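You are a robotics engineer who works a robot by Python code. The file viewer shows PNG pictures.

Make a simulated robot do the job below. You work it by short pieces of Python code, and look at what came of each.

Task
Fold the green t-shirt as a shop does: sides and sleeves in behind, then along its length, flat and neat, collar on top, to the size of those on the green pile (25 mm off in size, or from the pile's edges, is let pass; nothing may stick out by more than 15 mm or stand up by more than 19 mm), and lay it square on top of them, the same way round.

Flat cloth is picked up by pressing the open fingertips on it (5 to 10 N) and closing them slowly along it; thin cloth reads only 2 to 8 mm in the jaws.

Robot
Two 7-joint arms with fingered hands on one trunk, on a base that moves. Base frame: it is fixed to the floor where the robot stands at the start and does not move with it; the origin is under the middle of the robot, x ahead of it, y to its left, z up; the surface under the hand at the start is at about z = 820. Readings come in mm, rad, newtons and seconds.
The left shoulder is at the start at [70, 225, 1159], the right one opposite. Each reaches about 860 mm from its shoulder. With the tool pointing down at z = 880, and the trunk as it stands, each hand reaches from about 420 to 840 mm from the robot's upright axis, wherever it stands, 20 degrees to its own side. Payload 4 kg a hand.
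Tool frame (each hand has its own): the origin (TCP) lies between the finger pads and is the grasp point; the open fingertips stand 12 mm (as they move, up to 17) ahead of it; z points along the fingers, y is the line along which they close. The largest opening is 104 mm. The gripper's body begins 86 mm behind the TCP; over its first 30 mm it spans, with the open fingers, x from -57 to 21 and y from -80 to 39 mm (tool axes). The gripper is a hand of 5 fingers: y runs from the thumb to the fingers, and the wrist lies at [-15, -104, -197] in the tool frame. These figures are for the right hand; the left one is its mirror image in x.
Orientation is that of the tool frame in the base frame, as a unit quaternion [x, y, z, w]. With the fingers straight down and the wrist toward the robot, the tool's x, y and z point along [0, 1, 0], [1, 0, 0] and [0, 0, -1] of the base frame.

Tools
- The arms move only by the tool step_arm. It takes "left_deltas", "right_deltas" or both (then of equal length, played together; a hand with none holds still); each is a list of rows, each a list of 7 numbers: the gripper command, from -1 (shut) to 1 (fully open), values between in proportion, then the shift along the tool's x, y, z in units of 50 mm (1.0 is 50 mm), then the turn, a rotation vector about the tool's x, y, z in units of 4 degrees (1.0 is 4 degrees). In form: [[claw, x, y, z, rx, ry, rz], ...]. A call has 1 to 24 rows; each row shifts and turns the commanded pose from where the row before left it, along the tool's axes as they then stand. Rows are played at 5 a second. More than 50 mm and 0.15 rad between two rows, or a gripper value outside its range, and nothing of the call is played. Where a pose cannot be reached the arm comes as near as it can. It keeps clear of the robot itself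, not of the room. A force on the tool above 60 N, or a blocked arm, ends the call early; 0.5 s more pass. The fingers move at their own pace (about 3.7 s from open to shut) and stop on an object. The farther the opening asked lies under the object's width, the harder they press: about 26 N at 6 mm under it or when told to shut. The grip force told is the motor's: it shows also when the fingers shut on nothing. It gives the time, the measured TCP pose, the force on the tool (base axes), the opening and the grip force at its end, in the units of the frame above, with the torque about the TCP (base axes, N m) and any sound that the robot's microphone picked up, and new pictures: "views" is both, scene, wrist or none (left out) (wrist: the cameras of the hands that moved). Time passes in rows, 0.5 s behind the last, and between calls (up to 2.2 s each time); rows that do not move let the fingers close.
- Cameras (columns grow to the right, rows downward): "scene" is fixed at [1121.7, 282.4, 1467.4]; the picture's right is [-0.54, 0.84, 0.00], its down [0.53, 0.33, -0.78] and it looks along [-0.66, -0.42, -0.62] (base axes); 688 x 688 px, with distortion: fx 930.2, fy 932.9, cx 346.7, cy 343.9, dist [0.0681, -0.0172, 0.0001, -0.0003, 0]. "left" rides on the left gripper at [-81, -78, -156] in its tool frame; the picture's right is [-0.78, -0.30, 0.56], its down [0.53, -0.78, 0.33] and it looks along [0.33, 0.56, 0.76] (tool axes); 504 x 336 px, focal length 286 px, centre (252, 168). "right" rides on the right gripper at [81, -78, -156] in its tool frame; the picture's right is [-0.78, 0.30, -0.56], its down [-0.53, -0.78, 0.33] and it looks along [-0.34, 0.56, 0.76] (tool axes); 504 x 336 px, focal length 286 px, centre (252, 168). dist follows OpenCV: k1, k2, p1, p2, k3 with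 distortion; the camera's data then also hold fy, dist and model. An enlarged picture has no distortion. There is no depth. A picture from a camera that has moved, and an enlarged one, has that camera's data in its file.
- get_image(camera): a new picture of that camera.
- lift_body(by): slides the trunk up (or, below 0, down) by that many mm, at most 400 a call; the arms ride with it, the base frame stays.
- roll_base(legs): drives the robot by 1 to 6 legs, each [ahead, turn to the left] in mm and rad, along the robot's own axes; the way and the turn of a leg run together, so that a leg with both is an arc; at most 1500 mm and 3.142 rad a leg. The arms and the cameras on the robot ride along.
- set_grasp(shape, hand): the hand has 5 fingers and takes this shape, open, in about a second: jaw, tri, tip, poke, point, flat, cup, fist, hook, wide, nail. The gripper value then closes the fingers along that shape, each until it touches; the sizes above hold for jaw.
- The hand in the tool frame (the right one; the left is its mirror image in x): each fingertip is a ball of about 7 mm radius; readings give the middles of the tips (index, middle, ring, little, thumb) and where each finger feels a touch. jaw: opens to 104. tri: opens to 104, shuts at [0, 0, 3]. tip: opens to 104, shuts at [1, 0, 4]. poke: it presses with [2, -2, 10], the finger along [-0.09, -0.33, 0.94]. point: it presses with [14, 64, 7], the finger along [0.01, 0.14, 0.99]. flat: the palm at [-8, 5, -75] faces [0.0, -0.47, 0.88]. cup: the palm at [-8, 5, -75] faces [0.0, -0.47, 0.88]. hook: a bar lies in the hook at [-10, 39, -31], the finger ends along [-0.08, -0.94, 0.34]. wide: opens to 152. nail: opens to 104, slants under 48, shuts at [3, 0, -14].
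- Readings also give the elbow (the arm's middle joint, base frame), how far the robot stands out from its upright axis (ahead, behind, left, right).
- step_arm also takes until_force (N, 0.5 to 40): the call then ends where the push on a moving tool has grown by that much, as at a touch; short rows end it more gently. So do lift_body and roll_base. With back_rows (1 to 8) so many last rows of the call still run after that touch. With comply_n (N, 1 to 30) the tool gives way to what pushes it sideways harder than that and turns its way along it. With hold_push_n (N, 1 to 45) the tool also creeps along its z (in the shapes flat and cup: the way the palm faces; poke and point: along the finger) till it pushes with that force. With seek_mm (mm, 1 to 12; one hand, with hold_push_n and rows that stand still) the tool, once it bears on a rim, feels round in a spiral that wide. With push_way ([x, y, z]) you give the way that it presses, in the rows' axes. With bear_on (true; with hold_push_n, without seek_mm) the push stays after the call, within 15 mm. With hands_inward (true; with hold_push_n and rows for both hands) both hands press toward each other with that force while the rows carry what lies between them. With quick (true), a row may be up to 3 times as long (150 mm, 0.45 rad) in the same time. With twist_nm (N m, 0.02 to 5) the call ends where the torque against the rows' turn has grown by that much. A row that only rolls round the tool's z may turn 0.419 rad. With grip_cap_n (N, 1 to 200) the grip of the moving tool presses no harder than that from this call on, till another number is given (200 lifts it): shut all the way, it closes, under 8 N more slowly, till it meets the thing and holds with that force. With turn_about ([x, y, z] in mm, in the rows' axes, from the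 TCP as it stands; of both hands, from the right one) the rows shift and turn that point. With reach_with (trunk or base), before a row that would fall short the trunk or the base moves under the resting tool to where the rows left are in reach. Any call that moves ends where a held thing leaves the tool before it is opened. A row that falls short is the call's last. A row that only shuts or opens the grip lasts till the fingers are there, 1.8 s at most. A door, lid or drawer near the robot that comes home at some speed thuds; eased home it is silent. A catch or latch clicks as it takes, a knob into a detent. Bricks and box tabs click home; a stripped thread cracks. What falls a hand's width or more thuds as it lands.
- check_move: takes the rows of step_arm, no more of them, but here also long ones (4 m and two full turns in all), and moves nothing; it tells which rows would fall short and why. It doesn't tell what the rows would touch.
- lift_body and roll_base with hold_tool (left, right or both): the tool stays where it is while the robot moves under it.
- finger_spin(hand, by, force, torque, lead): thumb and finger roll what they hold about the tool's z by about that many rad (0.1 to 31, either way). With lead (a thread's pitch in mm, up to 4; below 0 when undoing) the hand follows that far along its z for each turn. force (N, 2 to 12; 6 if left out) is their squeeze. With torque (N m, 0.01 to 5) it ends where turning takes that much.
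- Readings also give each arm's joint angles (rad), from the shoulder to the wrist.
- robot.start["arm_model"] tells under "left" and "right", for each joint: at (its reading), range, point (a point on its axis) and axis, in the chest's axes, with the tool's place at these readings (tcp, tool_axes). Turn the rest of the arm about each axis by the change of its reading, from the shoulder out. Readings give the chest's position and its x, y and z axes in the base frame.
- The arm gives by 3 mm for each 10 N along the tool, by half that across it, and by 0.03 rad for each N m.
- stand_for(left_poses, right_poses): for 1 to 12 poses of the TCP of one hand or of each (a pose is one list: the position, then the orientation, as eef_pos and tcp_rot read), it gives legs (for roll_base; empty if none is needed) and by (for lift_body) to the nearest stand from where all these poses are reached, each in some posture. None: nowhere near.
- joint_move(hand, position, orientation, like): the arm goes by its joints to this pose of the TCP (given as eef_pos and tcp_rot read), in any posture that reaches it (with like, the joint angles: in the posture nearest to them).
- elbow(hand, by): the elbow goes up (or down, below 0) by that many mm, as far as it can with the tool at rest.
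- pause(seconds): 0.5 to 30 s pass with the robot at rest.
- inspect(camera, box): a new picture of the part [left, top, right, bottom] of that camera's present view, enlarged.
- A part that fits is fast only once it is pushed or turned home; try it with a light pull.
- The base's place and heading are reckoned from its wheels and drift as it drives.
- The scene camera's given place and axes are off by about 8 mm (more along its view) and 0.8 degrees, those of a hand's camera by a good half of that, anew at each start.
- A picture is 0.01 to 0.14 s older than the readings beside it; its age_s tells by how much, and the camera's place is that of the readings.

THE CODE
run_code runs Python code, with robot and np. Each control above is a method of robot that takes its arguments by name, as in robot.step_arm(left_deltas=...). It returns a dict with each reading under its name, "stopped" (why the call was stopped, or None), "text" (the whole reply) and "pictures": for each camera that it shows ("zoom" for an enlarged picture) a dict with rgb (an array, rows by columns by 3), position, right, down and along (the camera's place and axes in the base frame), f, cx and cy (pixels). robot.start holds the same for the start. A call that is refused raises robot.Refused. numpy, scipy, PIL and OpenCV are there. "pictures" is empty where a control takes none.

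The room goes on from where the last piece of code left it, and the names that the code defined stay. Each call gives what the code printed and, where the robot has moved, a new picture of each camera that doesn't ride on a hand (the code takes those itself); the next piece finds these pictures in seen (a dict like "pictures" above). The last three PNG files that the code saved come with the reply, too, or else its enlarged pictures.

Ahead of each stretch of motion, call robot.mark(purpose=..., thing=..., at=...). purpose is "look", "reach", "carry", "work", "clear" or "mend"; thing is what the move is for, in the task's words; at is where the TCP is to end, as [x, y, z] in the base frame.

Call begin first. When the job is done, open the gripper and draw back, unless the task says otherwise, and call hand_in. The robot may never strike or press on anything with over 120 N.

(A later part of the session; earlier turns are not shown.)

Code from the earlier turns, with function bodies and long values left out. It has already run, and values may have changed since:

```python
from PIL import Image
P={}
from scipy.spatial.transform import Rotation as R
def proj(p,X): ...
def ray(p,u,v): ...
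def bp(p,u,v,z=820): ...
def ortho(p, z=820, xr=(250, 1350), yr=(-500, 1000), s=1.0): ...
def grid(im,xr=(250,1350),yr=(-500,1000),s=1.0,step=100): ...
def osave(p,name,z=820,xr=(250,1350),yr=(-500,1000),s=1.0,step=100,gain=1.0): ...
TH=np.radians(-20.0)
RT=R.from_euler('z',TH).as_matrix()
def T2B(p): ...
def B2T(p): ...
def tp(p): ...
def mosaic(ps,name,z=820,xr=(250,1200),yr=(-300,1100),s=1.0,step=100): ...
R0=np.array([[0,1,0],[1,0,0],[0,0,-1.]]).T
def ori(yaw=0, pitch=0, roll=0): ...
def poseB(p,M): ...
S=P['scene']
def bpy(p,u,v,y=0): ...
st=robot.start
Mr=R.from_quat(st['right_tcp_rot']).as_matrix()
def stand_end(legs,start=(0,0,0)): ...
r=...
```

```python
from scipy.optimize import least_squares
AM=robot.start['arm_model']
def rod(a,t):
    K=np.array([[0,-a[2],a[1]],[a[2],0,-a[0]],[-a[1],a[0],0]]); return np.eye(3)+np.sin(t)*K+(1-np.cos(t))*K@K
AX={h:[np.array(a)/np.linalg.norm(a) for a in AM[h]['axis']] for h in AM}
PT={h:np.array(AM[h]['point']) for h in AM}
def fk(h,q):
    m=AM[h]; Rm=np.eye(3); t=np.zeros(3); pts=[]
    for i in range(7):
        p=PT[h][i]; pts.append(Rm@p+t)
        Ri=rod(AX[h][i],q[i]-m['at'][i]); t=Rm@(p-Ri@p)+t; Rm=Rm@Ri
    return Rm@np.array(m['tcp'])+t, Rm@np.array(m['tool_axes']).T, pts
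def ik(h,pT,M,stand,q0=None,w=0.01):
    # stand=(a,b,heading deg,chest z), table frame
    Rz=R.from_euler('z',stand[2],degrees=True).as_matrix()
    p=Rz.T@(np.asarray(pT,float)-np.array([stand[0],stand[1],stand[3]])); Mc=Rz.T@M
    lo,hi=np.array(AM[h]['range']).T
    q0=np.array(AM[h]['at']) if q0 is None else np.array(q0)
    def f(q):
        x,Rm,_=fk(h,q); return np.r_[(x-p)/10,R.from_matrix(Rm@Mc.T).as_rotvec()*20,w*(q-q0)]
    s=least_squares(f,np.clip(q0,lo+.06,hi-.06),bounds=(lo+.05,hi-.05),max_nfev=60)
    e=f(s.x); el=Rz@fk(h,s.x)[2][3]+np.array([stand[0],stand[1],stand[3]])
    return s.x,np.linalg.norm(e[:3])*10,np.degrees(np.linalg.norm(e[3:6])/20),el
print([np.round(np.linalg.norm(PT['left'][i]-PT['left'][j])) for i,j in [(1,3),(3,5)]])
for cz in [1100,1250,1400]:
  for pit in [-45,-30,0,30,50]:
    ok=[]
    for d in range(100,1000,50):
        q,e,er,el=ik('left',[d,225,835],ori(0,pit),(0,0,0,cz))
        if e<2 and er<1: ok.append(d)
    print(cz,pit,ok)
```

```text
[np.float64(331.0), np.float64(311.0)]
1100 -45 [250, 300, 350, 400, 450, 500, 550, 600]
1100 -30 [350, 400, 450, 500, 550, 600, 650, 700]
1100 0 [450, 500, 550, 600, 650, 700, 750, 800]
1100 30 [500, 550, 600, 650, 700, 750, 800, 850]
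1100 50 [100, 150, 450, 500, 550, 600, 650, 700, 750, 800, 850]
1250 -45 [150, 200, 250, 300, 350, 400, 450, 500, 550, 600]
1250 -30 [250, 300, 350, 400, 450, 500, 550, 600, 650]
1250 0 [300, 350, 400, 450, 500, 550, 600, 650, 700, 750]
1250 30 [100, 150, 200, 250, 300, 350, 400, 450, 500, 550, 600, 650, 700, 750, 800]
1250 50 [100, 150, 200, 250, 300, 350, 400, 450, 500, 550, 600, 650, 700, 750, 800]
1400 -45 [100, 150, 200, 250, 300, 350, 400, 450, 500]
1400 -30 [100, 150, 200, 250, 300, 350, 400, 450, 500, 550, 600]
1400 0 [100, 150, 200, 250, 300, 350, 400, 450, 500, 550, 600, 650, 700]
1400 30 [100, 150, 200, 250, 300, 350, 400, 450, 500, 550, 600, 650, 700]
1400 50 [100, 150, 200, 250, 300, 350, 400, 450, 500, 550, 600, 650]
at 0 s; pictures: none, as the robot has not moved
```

```python
def fake(cam,stand,lift):
    p=dict(P[cam]); Rz=R.from_euler('z',stand[2],degrees=True).as_matrix()
    p['position']=Rz@P[cam]['position']+np.array([stand[0],stand[1],lift])
    for k in ['right','down','along']: p[k]=Rz@P[cam][k]
    return p
pile=np.array([[390,700,860],[740,700,860],[740,980,860],[390,980,860]],float)
for stand in [(0,0,54.5),(50,70,54.5),(100,140,54.5),(150,210,54.5),(150,210,40),(150,210,25),(150,210,0)]:
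  for lift in [0,140]:
    u,v,z=proj(fake('left',stand,lift),pile); print(stand,lift,np.round(np.c_[u,v]).astype(int).tolist())
```

```text
(0, 0, 54.5) 0 [[382, 63], [474, -119], [329, -79], [259, 52]]
(0, 0, 54.5) 140 [[397, 106], [471, -44], [347, -27], [288, 87]]
(50, 70, 54.5) 0 [[415, 97], [515, -106], [347, -67], [272, 75]]
(50, 70, 54.5) 140 [[424, 137], [504, -27], [364, -14], [301, 108]]
(100, 140, 54.5) 0 [[456, 140], [567, -91], [367, -53], [287, 102]]
(100, 140, 54.5) 140 [[457, 175], [544, -7], [382, 2], [315, 133]]
(150, 210, 54.5) 0 [[510, 196], [634, -71], [392, -37], [305, 134]]
(150, 210, 54.5) 140 [[498, 221], [592, 17], [404, 20], [332, 162]]
(150, 210, 40) 0 [[416, 280], [453, 32], [286, 60], [238, 228]]
(150, 210, 40) 140 [[427, 283], [455, 86], [313, 96], [276, 239]]
(150, 210, 25) 0 [[355, 384], [340, 125], [211, 156], [187, 343]]
(150, 210, 25) 140 [[381, 362], [363, 156], [248, 176], [236, 334]]
(150, 210, 0) 0 [[314, 649], [227, 291], [122, 345], [134, 643]]
(150, 210, 0) 140 [[354, 552], [270, 291], [176, 337], [206, 566]]
at 0 s; pictures: none, as the robot has not moved
```

```python
LAST={}
def upd(r):
    LAST.update({k:v for k,v in r.items() if k not in('pictures',)}); return r
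def brief(r):
    s=f"t={r['time_s']} stop={r['stopped']}"
    for h in ['left','right']:
        if h+'_eef_pos' in r:
            s+=f"\n {h}: {np.round(B2T(r[h+'_eef_pos']),1)} F={np.round(B2T(r[h+'_wrist_force']),1)} open={r[h+'_opening']} grip={r[h+'_gripper_force']} q={r.get(h+'_joint angles')}"
    print(s)
robot.mark(purpose='reach',thing='near side of the green t-shirt',at=list(map(float,T2B([380,410,835]))))
r=upd(robot.lift_body(by=140))
r=upd(robot.roll_base(legs=[[0,0.61],[235,0],[24,-0.21]]))
print(r['text'])
V1={c:robot.get_image(camera=c)['pictures'][c] for c in ['left','right']}
for c in V1: Image.fromarray(V1[c]['rgb']).resize((1008,672),Image.LANCZOS).save(c+'.png')
mosaic([V1['left']],'m.png',z=860,xr=(300,900),yr=(550,1150),s=1.6,step=50)
```

```text
time_s: 7.2
left_eef_pos: [614.4, 609.2, 1253.2]
left_tcp_rot: [0.553, 0.833, -0.001, 0.001]
left_wrist_force: [-0.5, 0.3, 1.0]
left_wrist_torque: [0.06, -0.09, 0.0]
left_opening: 103.7
left_gripper_force: 0.0
left_shape: jaw
left_fingertips: [[-5.9, 57.9, 2.4], [10.8, 58.6, 3.9], [27.9, 59.6, -0.1], [42.7, 57.4, -18.4], [0.1, -58.9, 2.3]]
left_joint angles: [1.419, 0.949, -0.878, 1.895, 1.162, -1.703, 0.763]
left_elbow: [280.0, 702.0, 1282.0]
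right_eef_pos: [722.1, 133.0, 1249.2]
right_tcp_rot: [0.554, 0.832, 0.001, -0.001]
right_wrist_force: [0.9, 0.1, -1.3]
right_wrist_torque: [-0.02, 0.01, 0.02]
right_opening: 103.7
right_gripper_force: 0.1
right_shape: jaw
right_fingertips: [[6.4, 57.5, 3.0], [-10.1, 59.1, 3.7], [-28.7, 59.4, -0.1], [-43.5, 56.9, -18.7], [-0.1, -58.7, 1.1]]
right_joint angles: [1.644, 1.005, -1.11, 2.211, 1.312, -1.716, 1.119]
right_elbow: [645.0, -206.0, 1323.0]
trunk travel left (down, up): [-795.0, 145.0]
robot x, y, heading: [214.9, 152.2, 0.398]
stands out: [620.0, 270.0, 560.0, 570.0]
chest position: [213.7, 149.1, 1299.9]
chest axes: [[0.9225, 0.3861, 0.0004], [-0.3861, 0.9225, -0.0001], [-0.0004, 0.0, 1.0]]
at 7 s; pictures: scene, left.png, right.png, m.png
```

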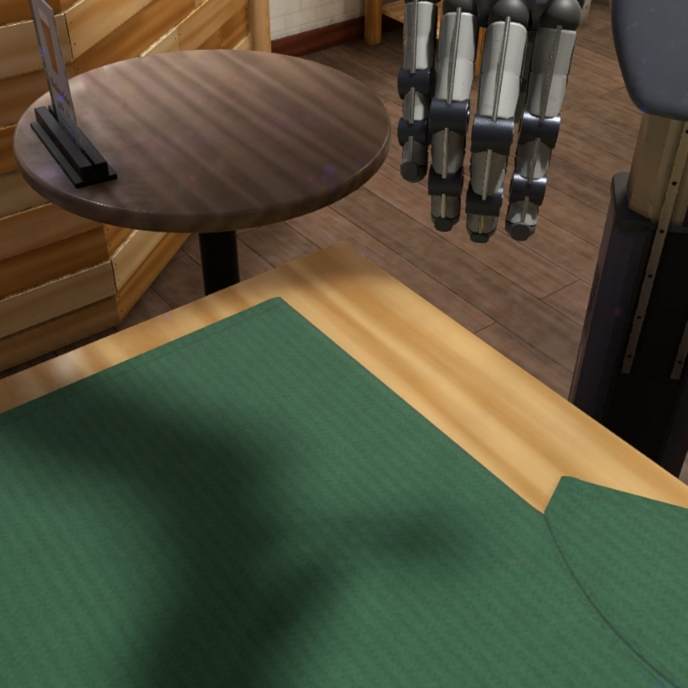

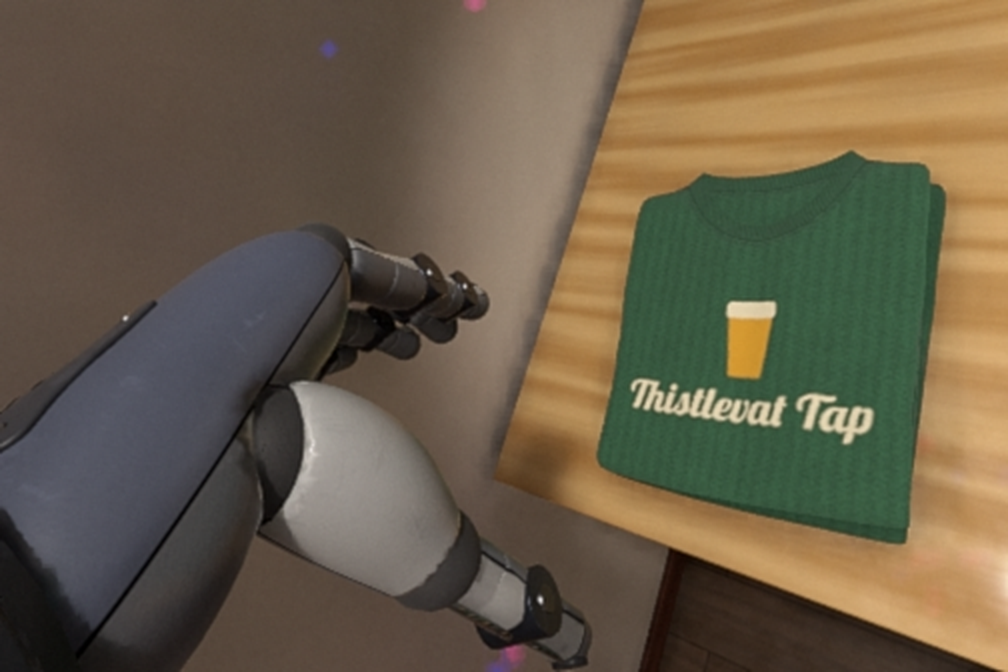

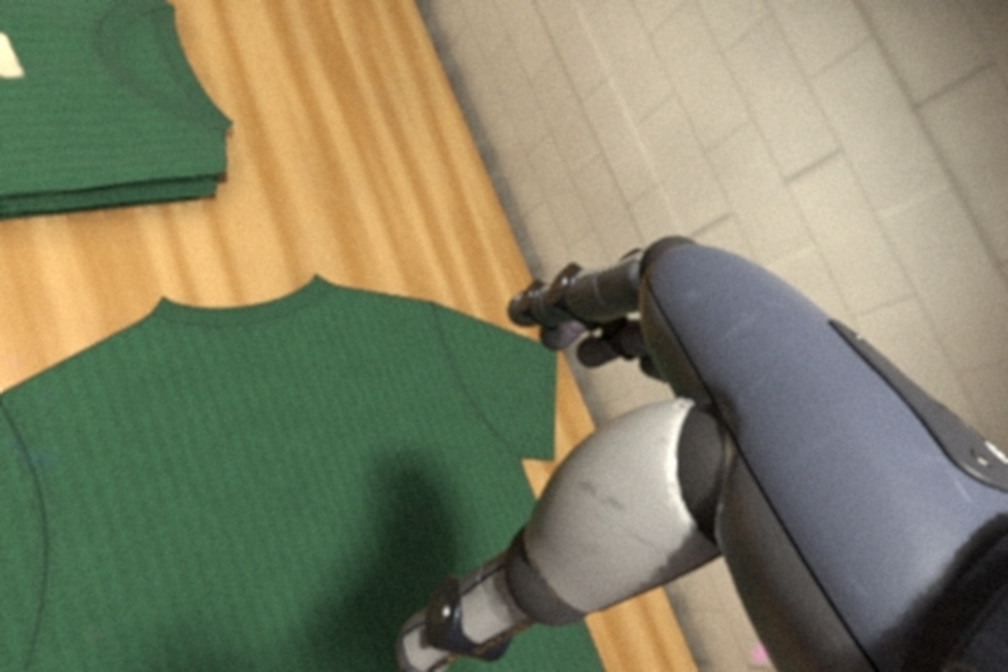

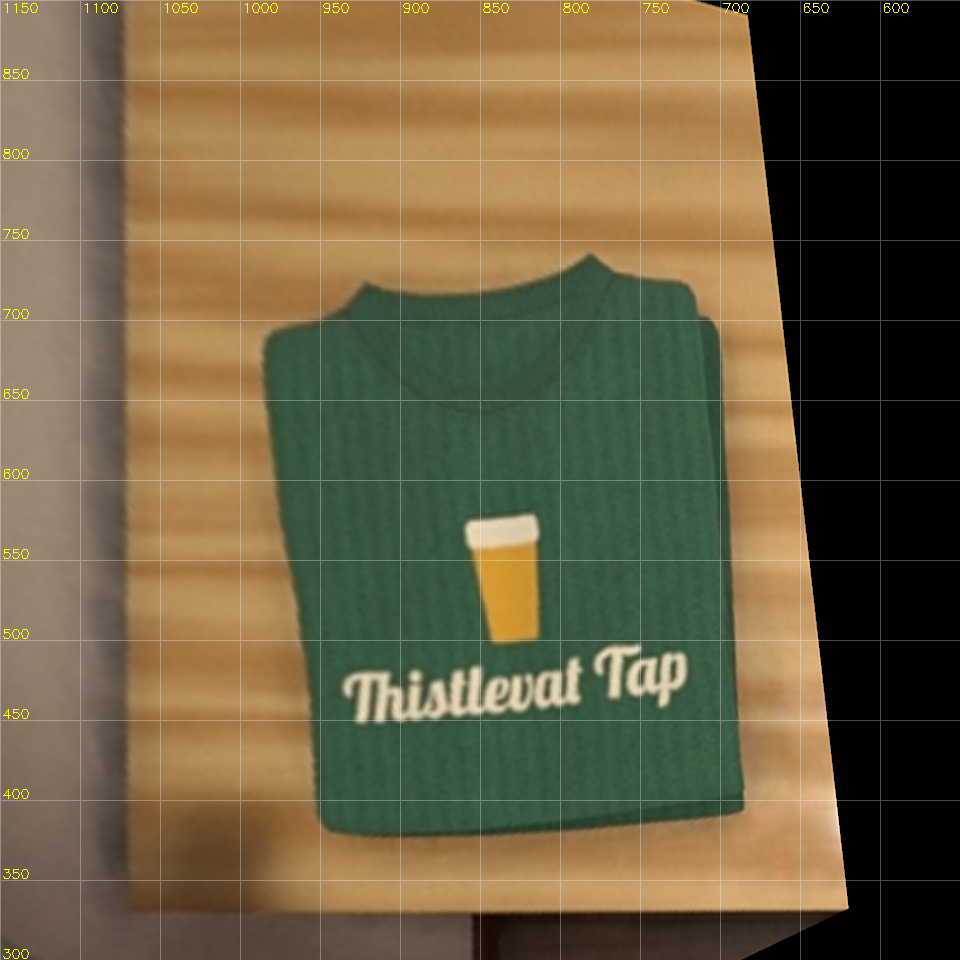

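```python
def tri(obs):
    A=np.zeros((3,3)); b=np.zeros(3)
    for p,u,v in obs:
        d=ray(p,u,v); Q=np.eye(3)-np.outer(d,d); A+=Q; b+=Q@p['position']
    X=np.linalg.solve(A,b)
    return np.round(B2T(X),1),[round(float(np.linalg.norm(np.cross(X-p['position'],ray(p,u,v)))),1) for p,u,v in obs]
print('collar R',tri([(V1['left'],425.5,75.5),(V1['right'],116,61)]))
print('collar L',tri([(V1['left'],352,87),(V1['right'],87,3)]))
print('cup top R',tri([(V1['left'],388,151),(V1['right'],12,38)]))
print('shirt collar near',tri([(P['left'],265,152.5),(V1['right'],81.5,148.5)]))
print('shirt collar far',tri([(P['left'],263,92),(V1['right'],158.5,137)]))
r=robot.inspect(camera='right',box=[0,0,170,115]); ZR=r['pictures']['zoom']; Image.fromarray(ZR['rgb']).resize((1008,672),Image.LANCZOS).save('z1.png')
r=robot.inspect(camera='left',box=[280,65,490,280]); ZL=r['pictures']['zoom']; Image.fromarray(ZL['rgb']).resize((1512,1008),Image.LANCZOS).save('z2.png')
mosaic([V1['right']],'m.png',z=821,xr=(400,1200),yr=(100,1000),s=1.3,step=50)
```

```text
collar R (array([745.2, 782.2, 850.8]), [2.0, 2.0])
collar L (array([725.3, 923.2, 854. ]), [0.9, 0.9])
cup top R (array([576.3, 814.3, 862.8]), [1.2, 1.2])
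shirt collar near (array([631.8, 594.5, 841.7]), [3.8, 3.8])
shirt collar far (array([782.5, 596.5, 837.5]), [3.6, 3.6])
at 7 s; pictures: z1.png, z2.png, m.png
```

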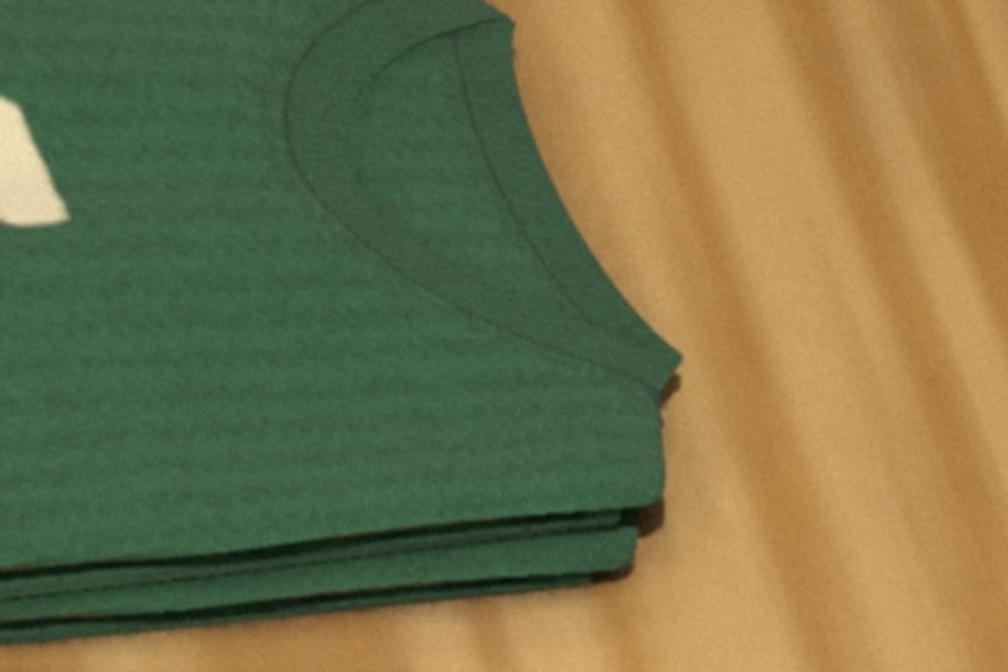

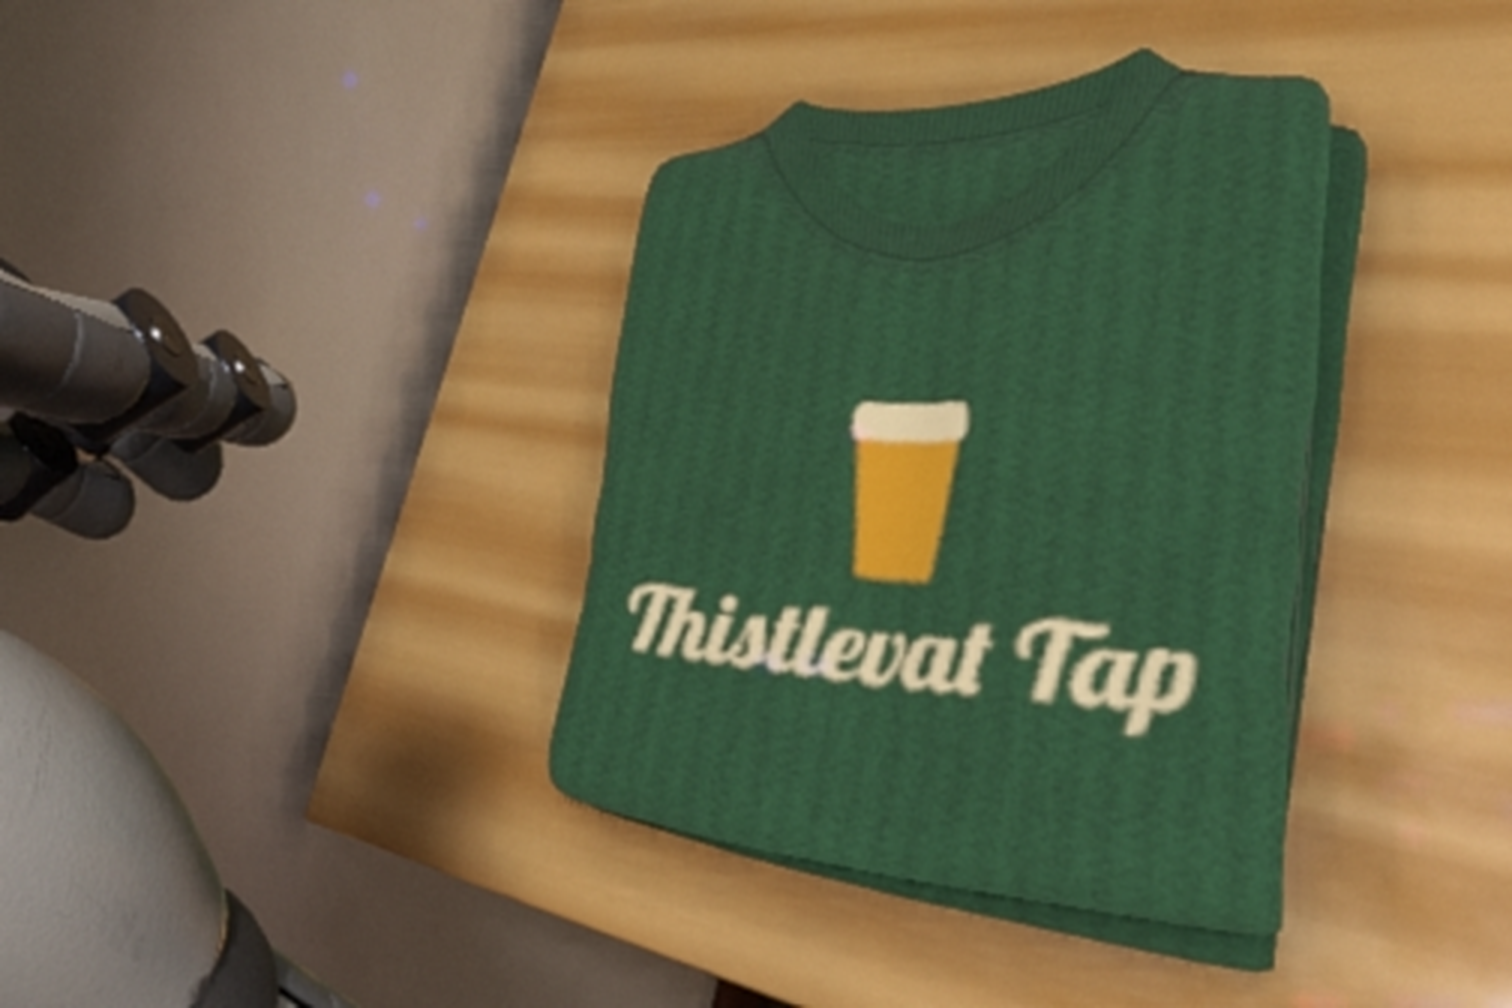

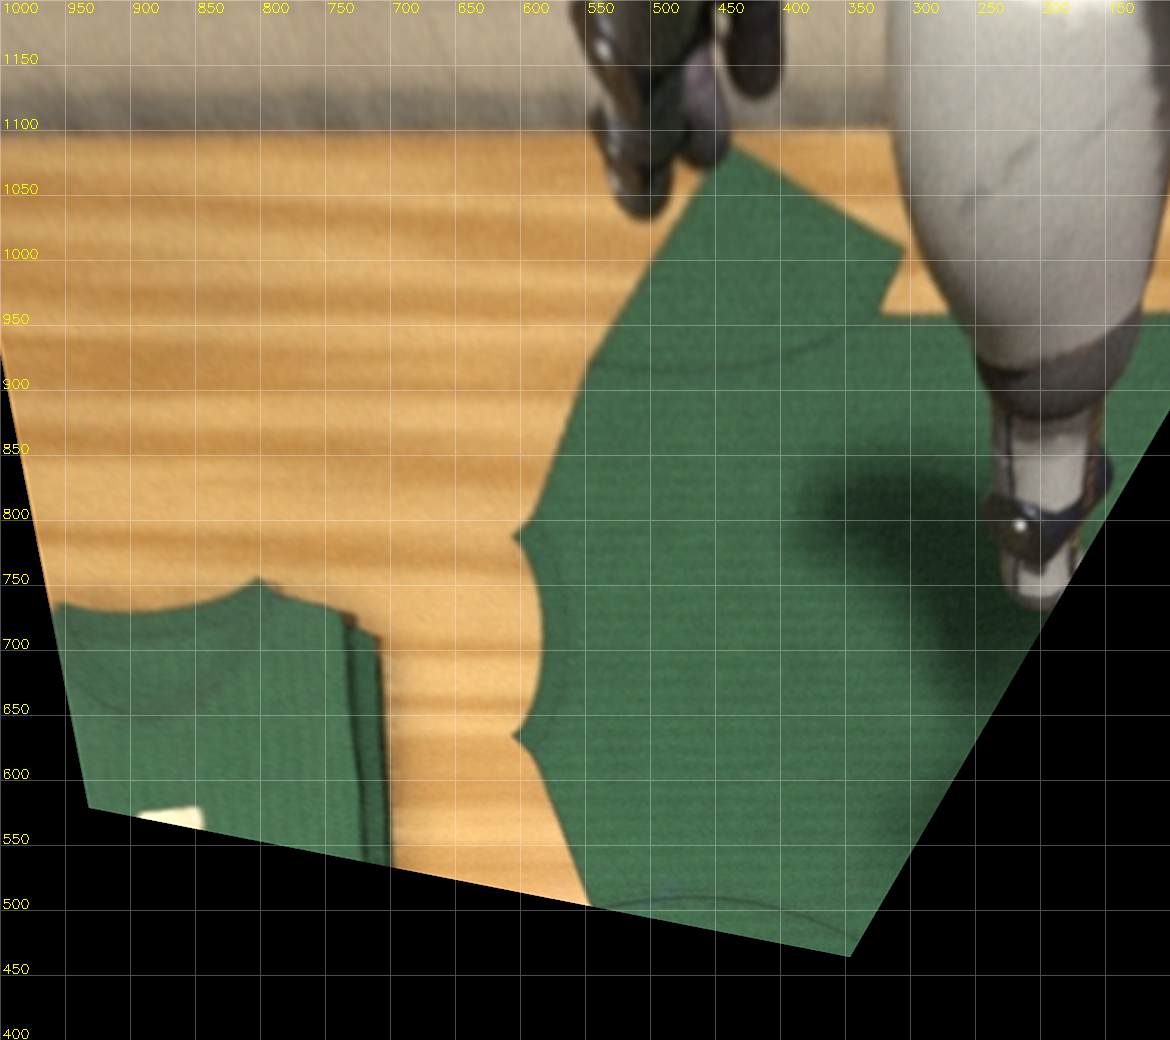

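```python
h=LAST['robot x, y, heading'][2]
r=upd(robot.roll_base(legs=[[0,float(TH-h)]])); brief(r); print(r['robot x, y, heading'],B2T(r['chest position']),r['chest axes'])
def snap(cams=('left','right')):
    return {c:robot.get_image(camera=c)['pictures'][c] for c in cams}
def big(p,name,k=2,gain=1.0):
    Image.fromarray(np.clip(p['rgb']*gain,0,255).astype(np.uint8)).resize((int(p['rgb'].shape[1]*k),int(p['rgb'].shape[0]*k)),Image.LANCZOS).save(name)
V2=snap()
mosaic([V2['left']],'ml.png',z=821,xr=(300,1200),yr=(-250,1100))
mosaic([V2['right']],'mr.png',z=821,xr=(300,1200),yr=(-250,1100))
```

```text
t=9.8 stop=None
 left: [ 699.4  481.9 1252.7] F=[-0.9 -0.5  0.3] open=103.7 grip=0.1 q=[1.419, 0.948, -0.876, 1.892, 1.161, -1.703, 0.761]
 right: [6.1230e+02 1.1000e+00 1.2493e+03] F=[ 1.4  0.1 -0.5] open=103.7 grip=0.1 q=[1.644, 1.005, -1.108, 2.21, 1.311, -1.717, 1.117]
[214.1, 147.6, -0.357] [ 150.38921694  214.25744661 1299.9       ] [[0.9381, -0.3463, -0.0002], [0.3463, 0.9381, -0.0008], [0.0005, 0.0006, 1.0]]
at 10 s; pictures: scene, ml.png, mr.png
```

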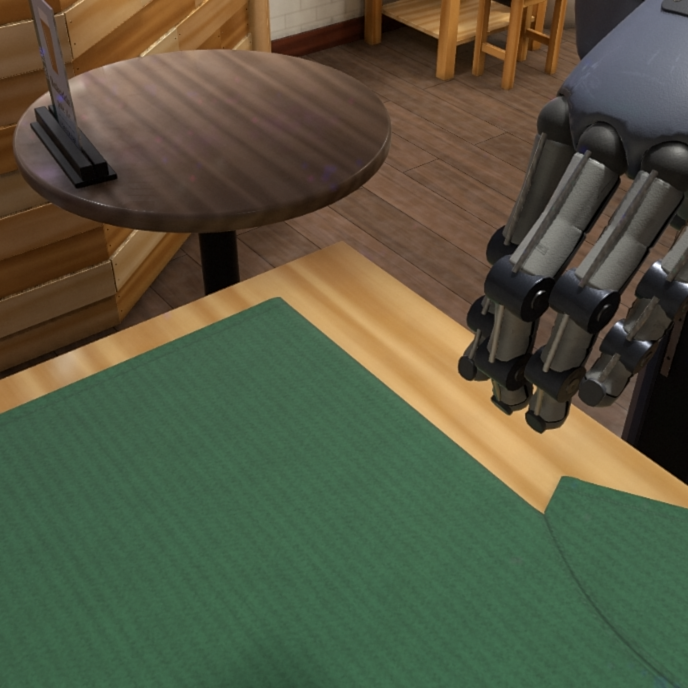

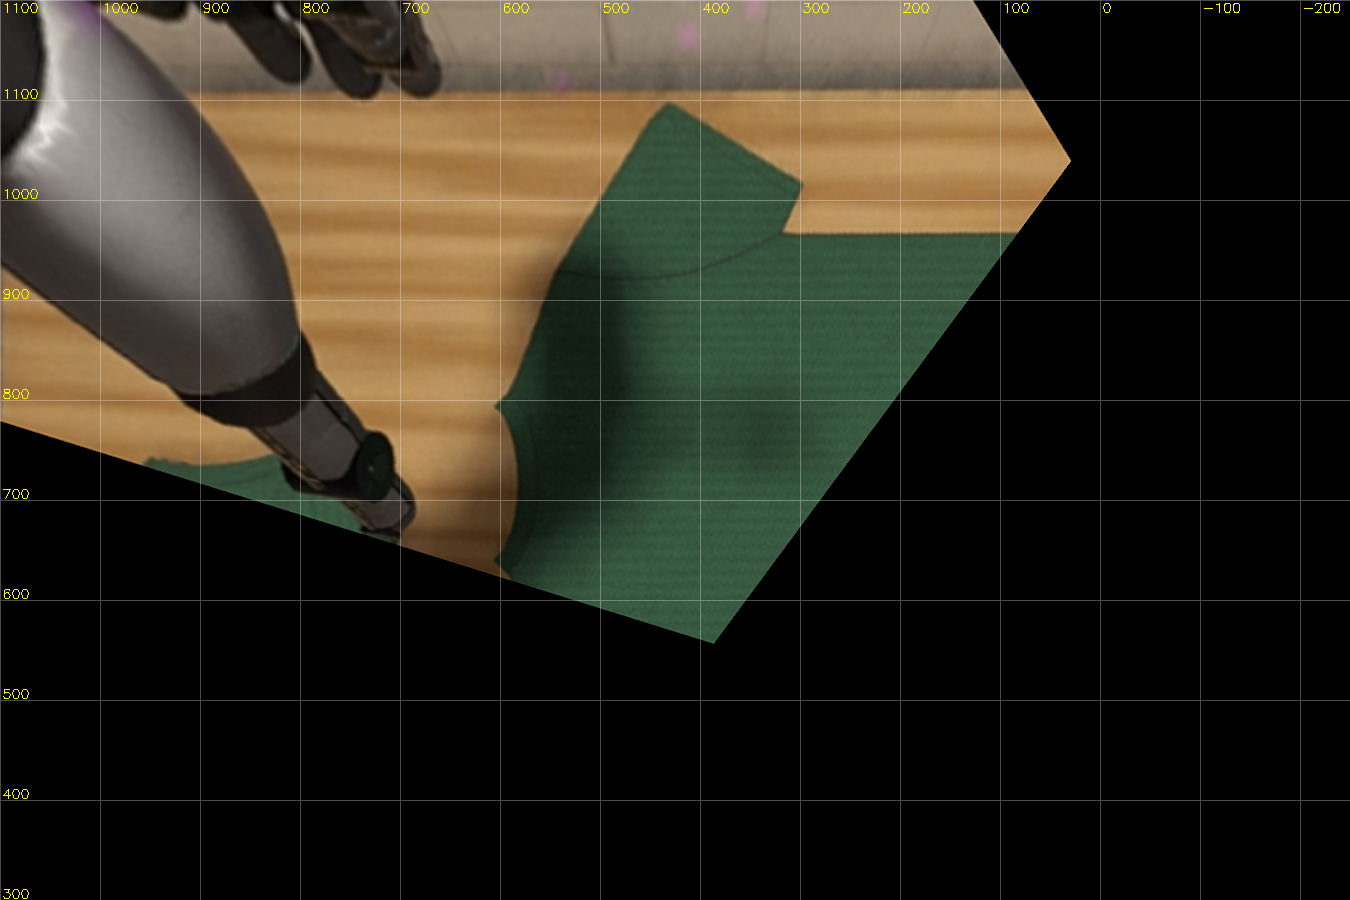

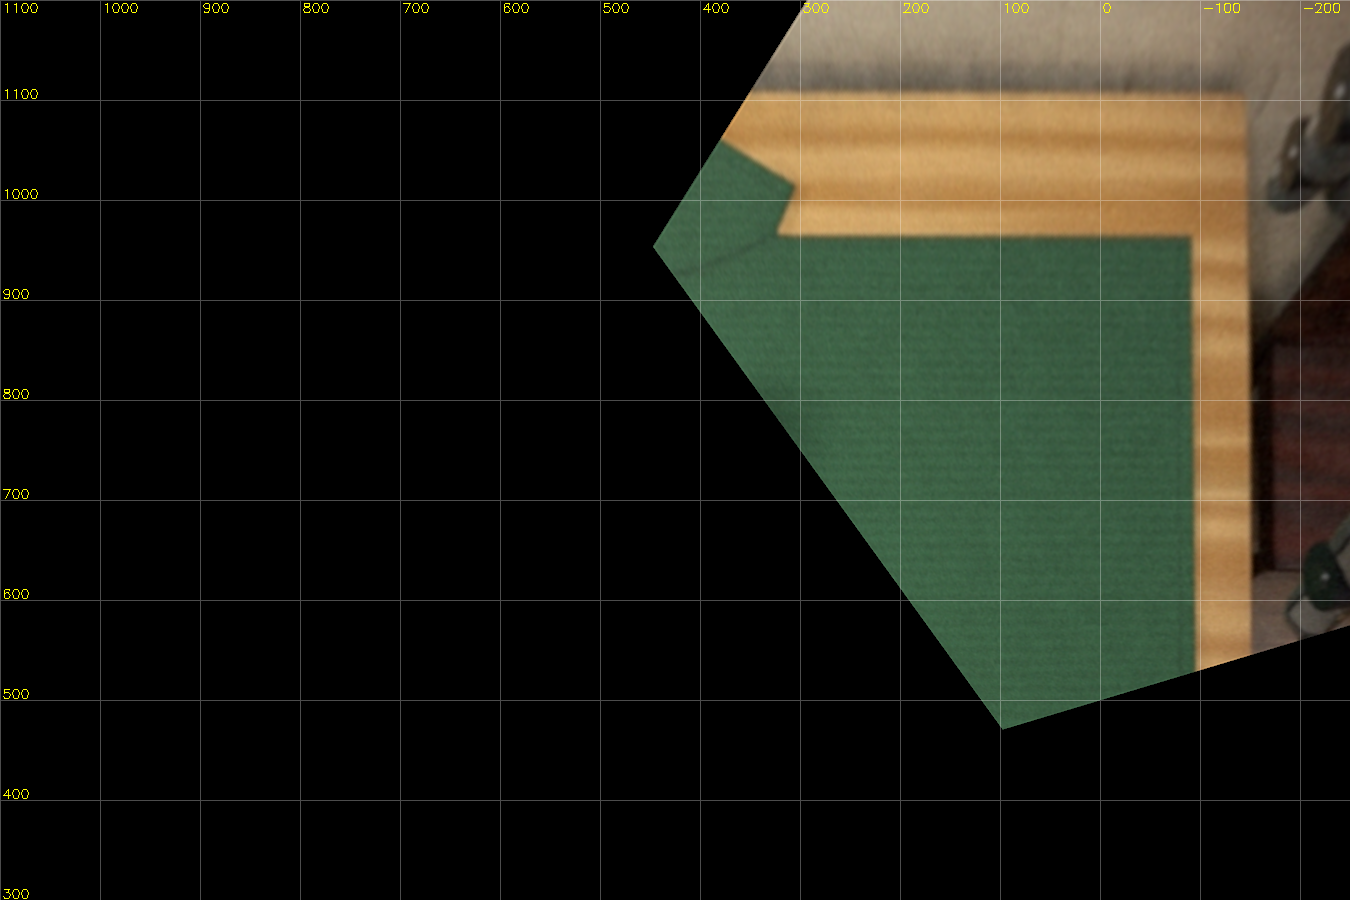

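```python
from scipy.spatial.transform import Slerp
def cur(h): return B2T(LAST[h+'_eef_pos']), RT.T@R.from_quat(LAST[h+'_tcp_rot']).as_matrix()
def g_of(mm): return float(np.clip(mm/104*2-1,-1,1))
def rows_of(h,way,start=None):
    p,M=cur(h) if start is None else start; rows=[]
    for q,N,g in way:
        q=np.asarray(q,float); d=M.T@(q-p)/50; w=np.degrees(R.from_matrix(M.T@N).as_rotvec())/4
        rows.append([float(g),*map(float,d),*map(float,w)]); p,M=q,N
    return rows
def line(p0,M0,p1,M1,n,g,ease=True,g0=None):
    sl=Slerp([0,1],R.from_matrix([M0,M1])); out=[]
    for i in range(1,n+1):
        t=i/n; s=(0.5*t+0.5*(3*t*t-2*t**3)) if ease else t
        out.append((np.asarray(p0,float)*(1-s)+np.asarray(p1,float)*s, sl(min(s,1)).as_matrix(), g if g0 is None else g0+(g-g0)*t))
    return out
def spline(pts,Ms,n,gs):
    from scipy.interpolate import PchipInterpolator
    pts=np.array(pts,float); d=np.linalg.norm(np.diff(pts,axis=0),axis=1)
    ang=np.array([R.from_matrix(Ms[i].T@Ms[i+1]).magnitude() for i in range(len(Ms)-1)])
    k=np.r_[0,np.cumsum(np.maximum(np.maximum(d,ang*330),1e-3))]; k/=k[-1]
    f=PchipInterpolator(k,pts); sl=Slerp(k,R.from_matrix(Ms)); out=[]
    if np.isscalar(gs): gs=[gs]*len(k)
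    for i in range(1,n+1):
        t=i/n; s=min(1,0.6*t+0.4*(3*t*t-2*t**3)); out.append((f(s),sl(s).as_matrix(),float(np.interp(s,k,gs))))
    return out
def args(L=None,Rr=None):
    a={}
    if L is not None: a['left_deltas']=rows_of('left',L)
    if Rr is not None: a['right_deltas']=rows_of('right',Rr)
    return a
def chk(L=None,Rr=None):
    print(robot.check_move(**args(L,Rr))['text'])
def go(L=None,Rr=None,views='none',**kw):
    r=upd(robot.step_arm(**args(L,Rr),views=views,**kw)); brief(r); return r
def mark(purpose,thing,at): robot.mark(purpose=purpose,thing=thing,at=[float(x) for x in T2B(at)])
np.set_printoptions(suppress=True,precision=2)
g=g_of(40)
L=[([380,420,950],ori(),g),([380,420,835],ori(),g),([480,420,945],ori(0,-5),g),([583,420,985],ori(0,-12),g),([690,420,940],ori(0,-22),g),([780,420,848],ori(0,-30),g)]
Rr=[([505,-65,950],ori(),g),([505,-65,835],ori(),g),([545,-65,880],ori(0,-5),g),([583,-65,900],ori(0,-12),g),([630,-65,880],ori(0,-25),g),([665,-65,848],ori(0,-35),g)]
chk(L,Rr)
```

```text
left hand would fall short: row 1, 2, 3, 4 (row 1: joint 4 at its end (1 is at the shoulder); short by 249.0 mm and 0.0 rad; another posture of the arm reaches the last pose; with reach_with the robot looks for a place from which the rows are in reach)
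right hand would fall short: row 1 (row 1: joint 4 at its end (1 is at the shoulder); short by 155.0 mm and 0.0 rad; another posture of the arm reaches the last pose; with reach_with the robot looks for a place from which the rows are in reach)
left fingertips at the last pose, as now bent (base frame): [[920.0, 105.0, 817.0], [927.0, 121.0, 816.0], [935.0, 136.0, 819.0], [947.0, 147.0, 837.0], [828.0, 145.0, 876.0]]
right fingertips at the last pose, as now bent (base frame): [[647.0, -299.0, 812.0], [642.0, -315.0, 811.0], [638.0, -331.0, 814.0], [642.0, -349.0, 831.0], [556.0, -272.0, 880.0]]
at 10 s; pictures: scene
```

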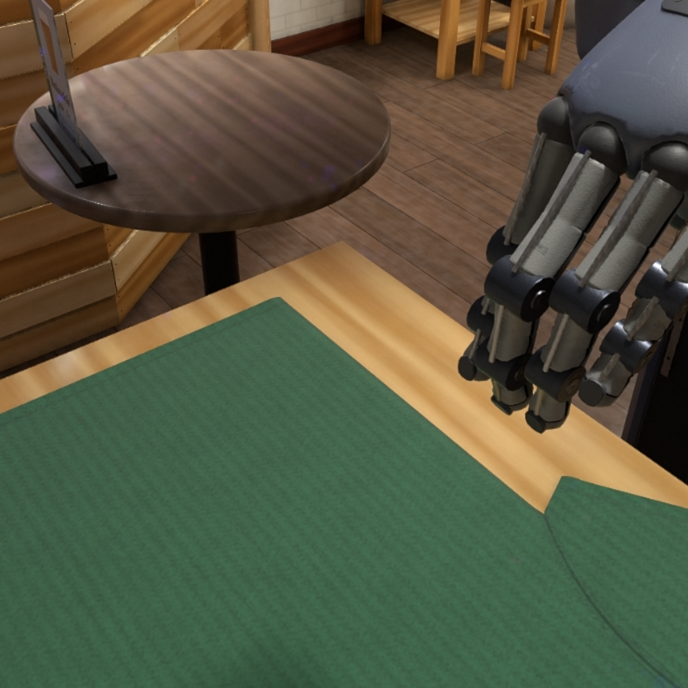

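```python
def foldpath(a0,a1,b0,b1,z0,z1,hh,p0,p1,n,g,yaw0=0,yaw1=0):
    out=[]
    for i in range(1,n+1):
        t=i/n; s=0.5-0.5*np.cos(np.pi*t); s=0.6*s+0.4*t
        z=z0+(z1-z0)*s+hh*4*s*(1-s)
        out.append((np.array([a0+(a1-a0)*s,b0+(b1-b0)*s,z]),ori(yaw0+(yaw1-yaw0)*t,p0+(p1-p0)*t),g))
    return out
def simik(h,way,stand,q=None):
    q=LAST[h+'_joint angles'] if q is None else q; o=[]
    for p,M,g in way:
        q,e,er,el=ik(h,p,M,stand,q); o.append((round(q[3],2),round(q[5],2),round(e)))
    return [tuple(float(x) for x in t) for t in o]
for cz in [1350,1380,1410]:
    print(cz,simik('left',[([380,420,900],ori(),0),([380,420,832],ori(),0)]+foldpath(390,780,420,420,832,848,150,0,-35,10,0),(150,214,0,cz)))
```

```text
1350 [(2.44, -1.34, 0.0), (2.2, -1.23, 0.0), (2.29, -1.24, 0.0), (2.38, -1.27, 0.0), (2.38, -1.31, 0.0), (2.28, -1.35, 0.0), (2.1, -1.37, 0.0), (1.85, -1.36, 0.0), (1.56, -1.32, 0.0), (1.21, -1.27, 0.0), (0.79, -1.2, 0.0), (0.13, -1.09, 5.0)]
1380 [(2.34, -1.28, 0.0), (2.09, -1.17, 0.0), (2.19, -1.18, 0.0), (2.28, -1.21, 0.0), (2.31, -1.26, 0.0), (2.22, -1.3, 0.0), (2.05, -1.32, 0.0), (1.8, -1.31, 0.0), (1.5, -1.27, 0.0), (1.14, -1.21, 0.0), (0.65, -1.14, 0.0), (0.13, -1.01, 11.0)]
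1410 [(2.23, -1.24, 0.0), (1.98, -1.13, 0.0), (2.09, -1.13, 0.0), (2.19, -1.16, 0.0), (2.22, -1.2, 0.0), (2.16, -1.23, 0.0), (1.99, -1.24, 0.0), (1.75, -1.23, 0.0), (1.44, -1.19, 0.0), (1.05, -1.13, 0.0), (0.44, -1.05, 0.0), (0.13, -0.93, 19.0)]
at 10 s; pictures: none, as the robot has not moved
```

```python
mark('reach','near sleeve and hem corner of the green t-shirt',[380,420,900])
r=upd(robot.lift_body(by=110)); brief(r)
g=g_of(42)
pl,Ml=cur('left'); pr,Mr=cur('right')
L=spline([pl,[590,455,1050],[470,428,935],[385,420,895]],[Ml,ori(),ori(),ori()],20,[1,0.3,g,g])
Rr=spline([pr,[575,-30,1080],[520,-60,940],[505,-65,895]],[Mr,ori(),ori(),ori()],20,[1,0.3,g,g])
chk(L+[([380,420,832],ori(),g)],Rr+[([505,-65,832],ori(),g)])
print(max(np.linalg.norm(x[1:4]) for x in rows_of('left',L)))
```

```text
t=11.7 stop=None
 left: [ 699.2  481.2 1362.3] F=[-0.2  0.3  1.1] open=103.7 grip=0.0 q=[1.422, 0.951, -0.881, 1.894, 1.162, -1.7, 0.763]
 right: [ 612.4   -0.  1358.4] F=[ 3.2 -0.9  0. ] open=103.7 grip=0.1 q=[1.644, 1.007, -1.112, 2.211, 1.311, -1.714, 1.117]
every row is in reach
left fingertips at the last pose, as now bent (base frame): [[554.0, 239.0, 829.0], [561.0, 255.0, 828.0], [567.0, 270.0, 832.0], [570.0, 285.0, 851.0], [446.0, 285.0, 830.0]]
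right fingertips at the last pose, as now bent (base frame): [[508.0, -248.0, 830.0], [503.0, -265.0, 829.0], [497.0, -281.0, 833.0], [491.0, -294.0, 852.0], [396.0, -214.0, 831.0]]
0.702404118296387
at 12 s; pictures: scene
```

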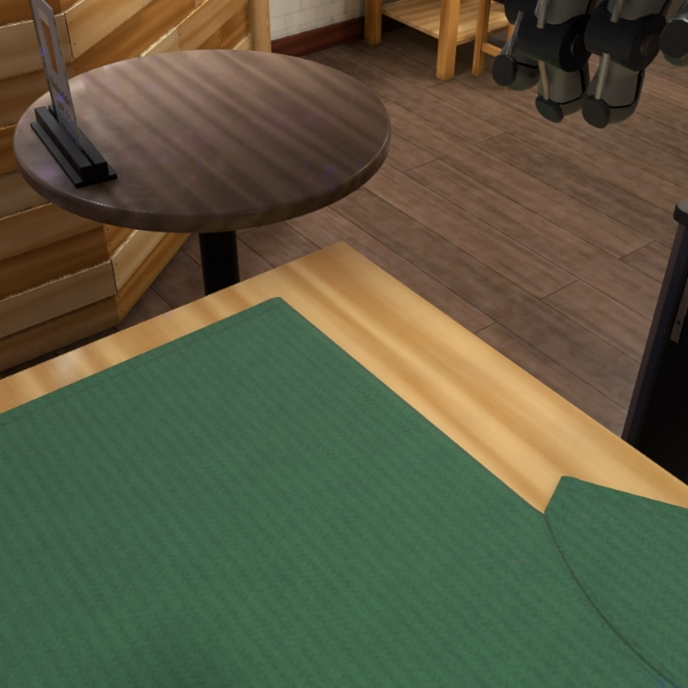

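```python
r=go(L,Rr); print(r['left_fingertips'],r['right_fingertips'])
V3=snap()
def duo(V,name,k=2,gain=1.2):
    im=np.hstack([V['left']['rgb'],V['right']['rgb']]); im=np.clip(im*gain,0,255).astype(np.uint8)
    Image.fromarray(im).resize((int(im.shape[1]*k),int(im.shape[0]*k)),Image.LANCZOS).save(name)
duo(V3,'duo.png',1.7)
mosaic([V3['left']],'ml.png',z=822,xr=(300,700),yr=(250,650),s=2,step=50)
mosaic([V3['right']],'mr.png',z=822,xr=(400,800),yr=(-200,200),s=2,step=50)
```

```text
t=16.3 stop=None
 left: [385.9 420.  894.5] F=[-1.5  1.1  1.4] open=42.4 grip=0.2 q=[0.086, 1.04, -1.456, 2.21, -0.499, -1.185, 1.712]
 right: [504.8 -65.4 895.3] F=[ 1.2 -0.7  0.3] open=43.5 grip=0.1 q=[0.574, 1.154, -1.635, 2.032, -0.169, -0.881, 1.698]
[[-6.3, 27.6, 4.5], [10.7, 28.0, 3.9], [26.5, 28.6, 0.0], [42.2, 31.3, -11.9], [-0.6, -29.1, 2.8]] [[6.4, 28.6, 4.1], [-11.6, 28.1, 3.3], [-27.3, 28.7, -0.5], [-43.0, 31.2, -11.9], [0.1, -28.9, 2.8]]
at 16 s; pictures: scene, duo.png, ml.png, mr.png
```

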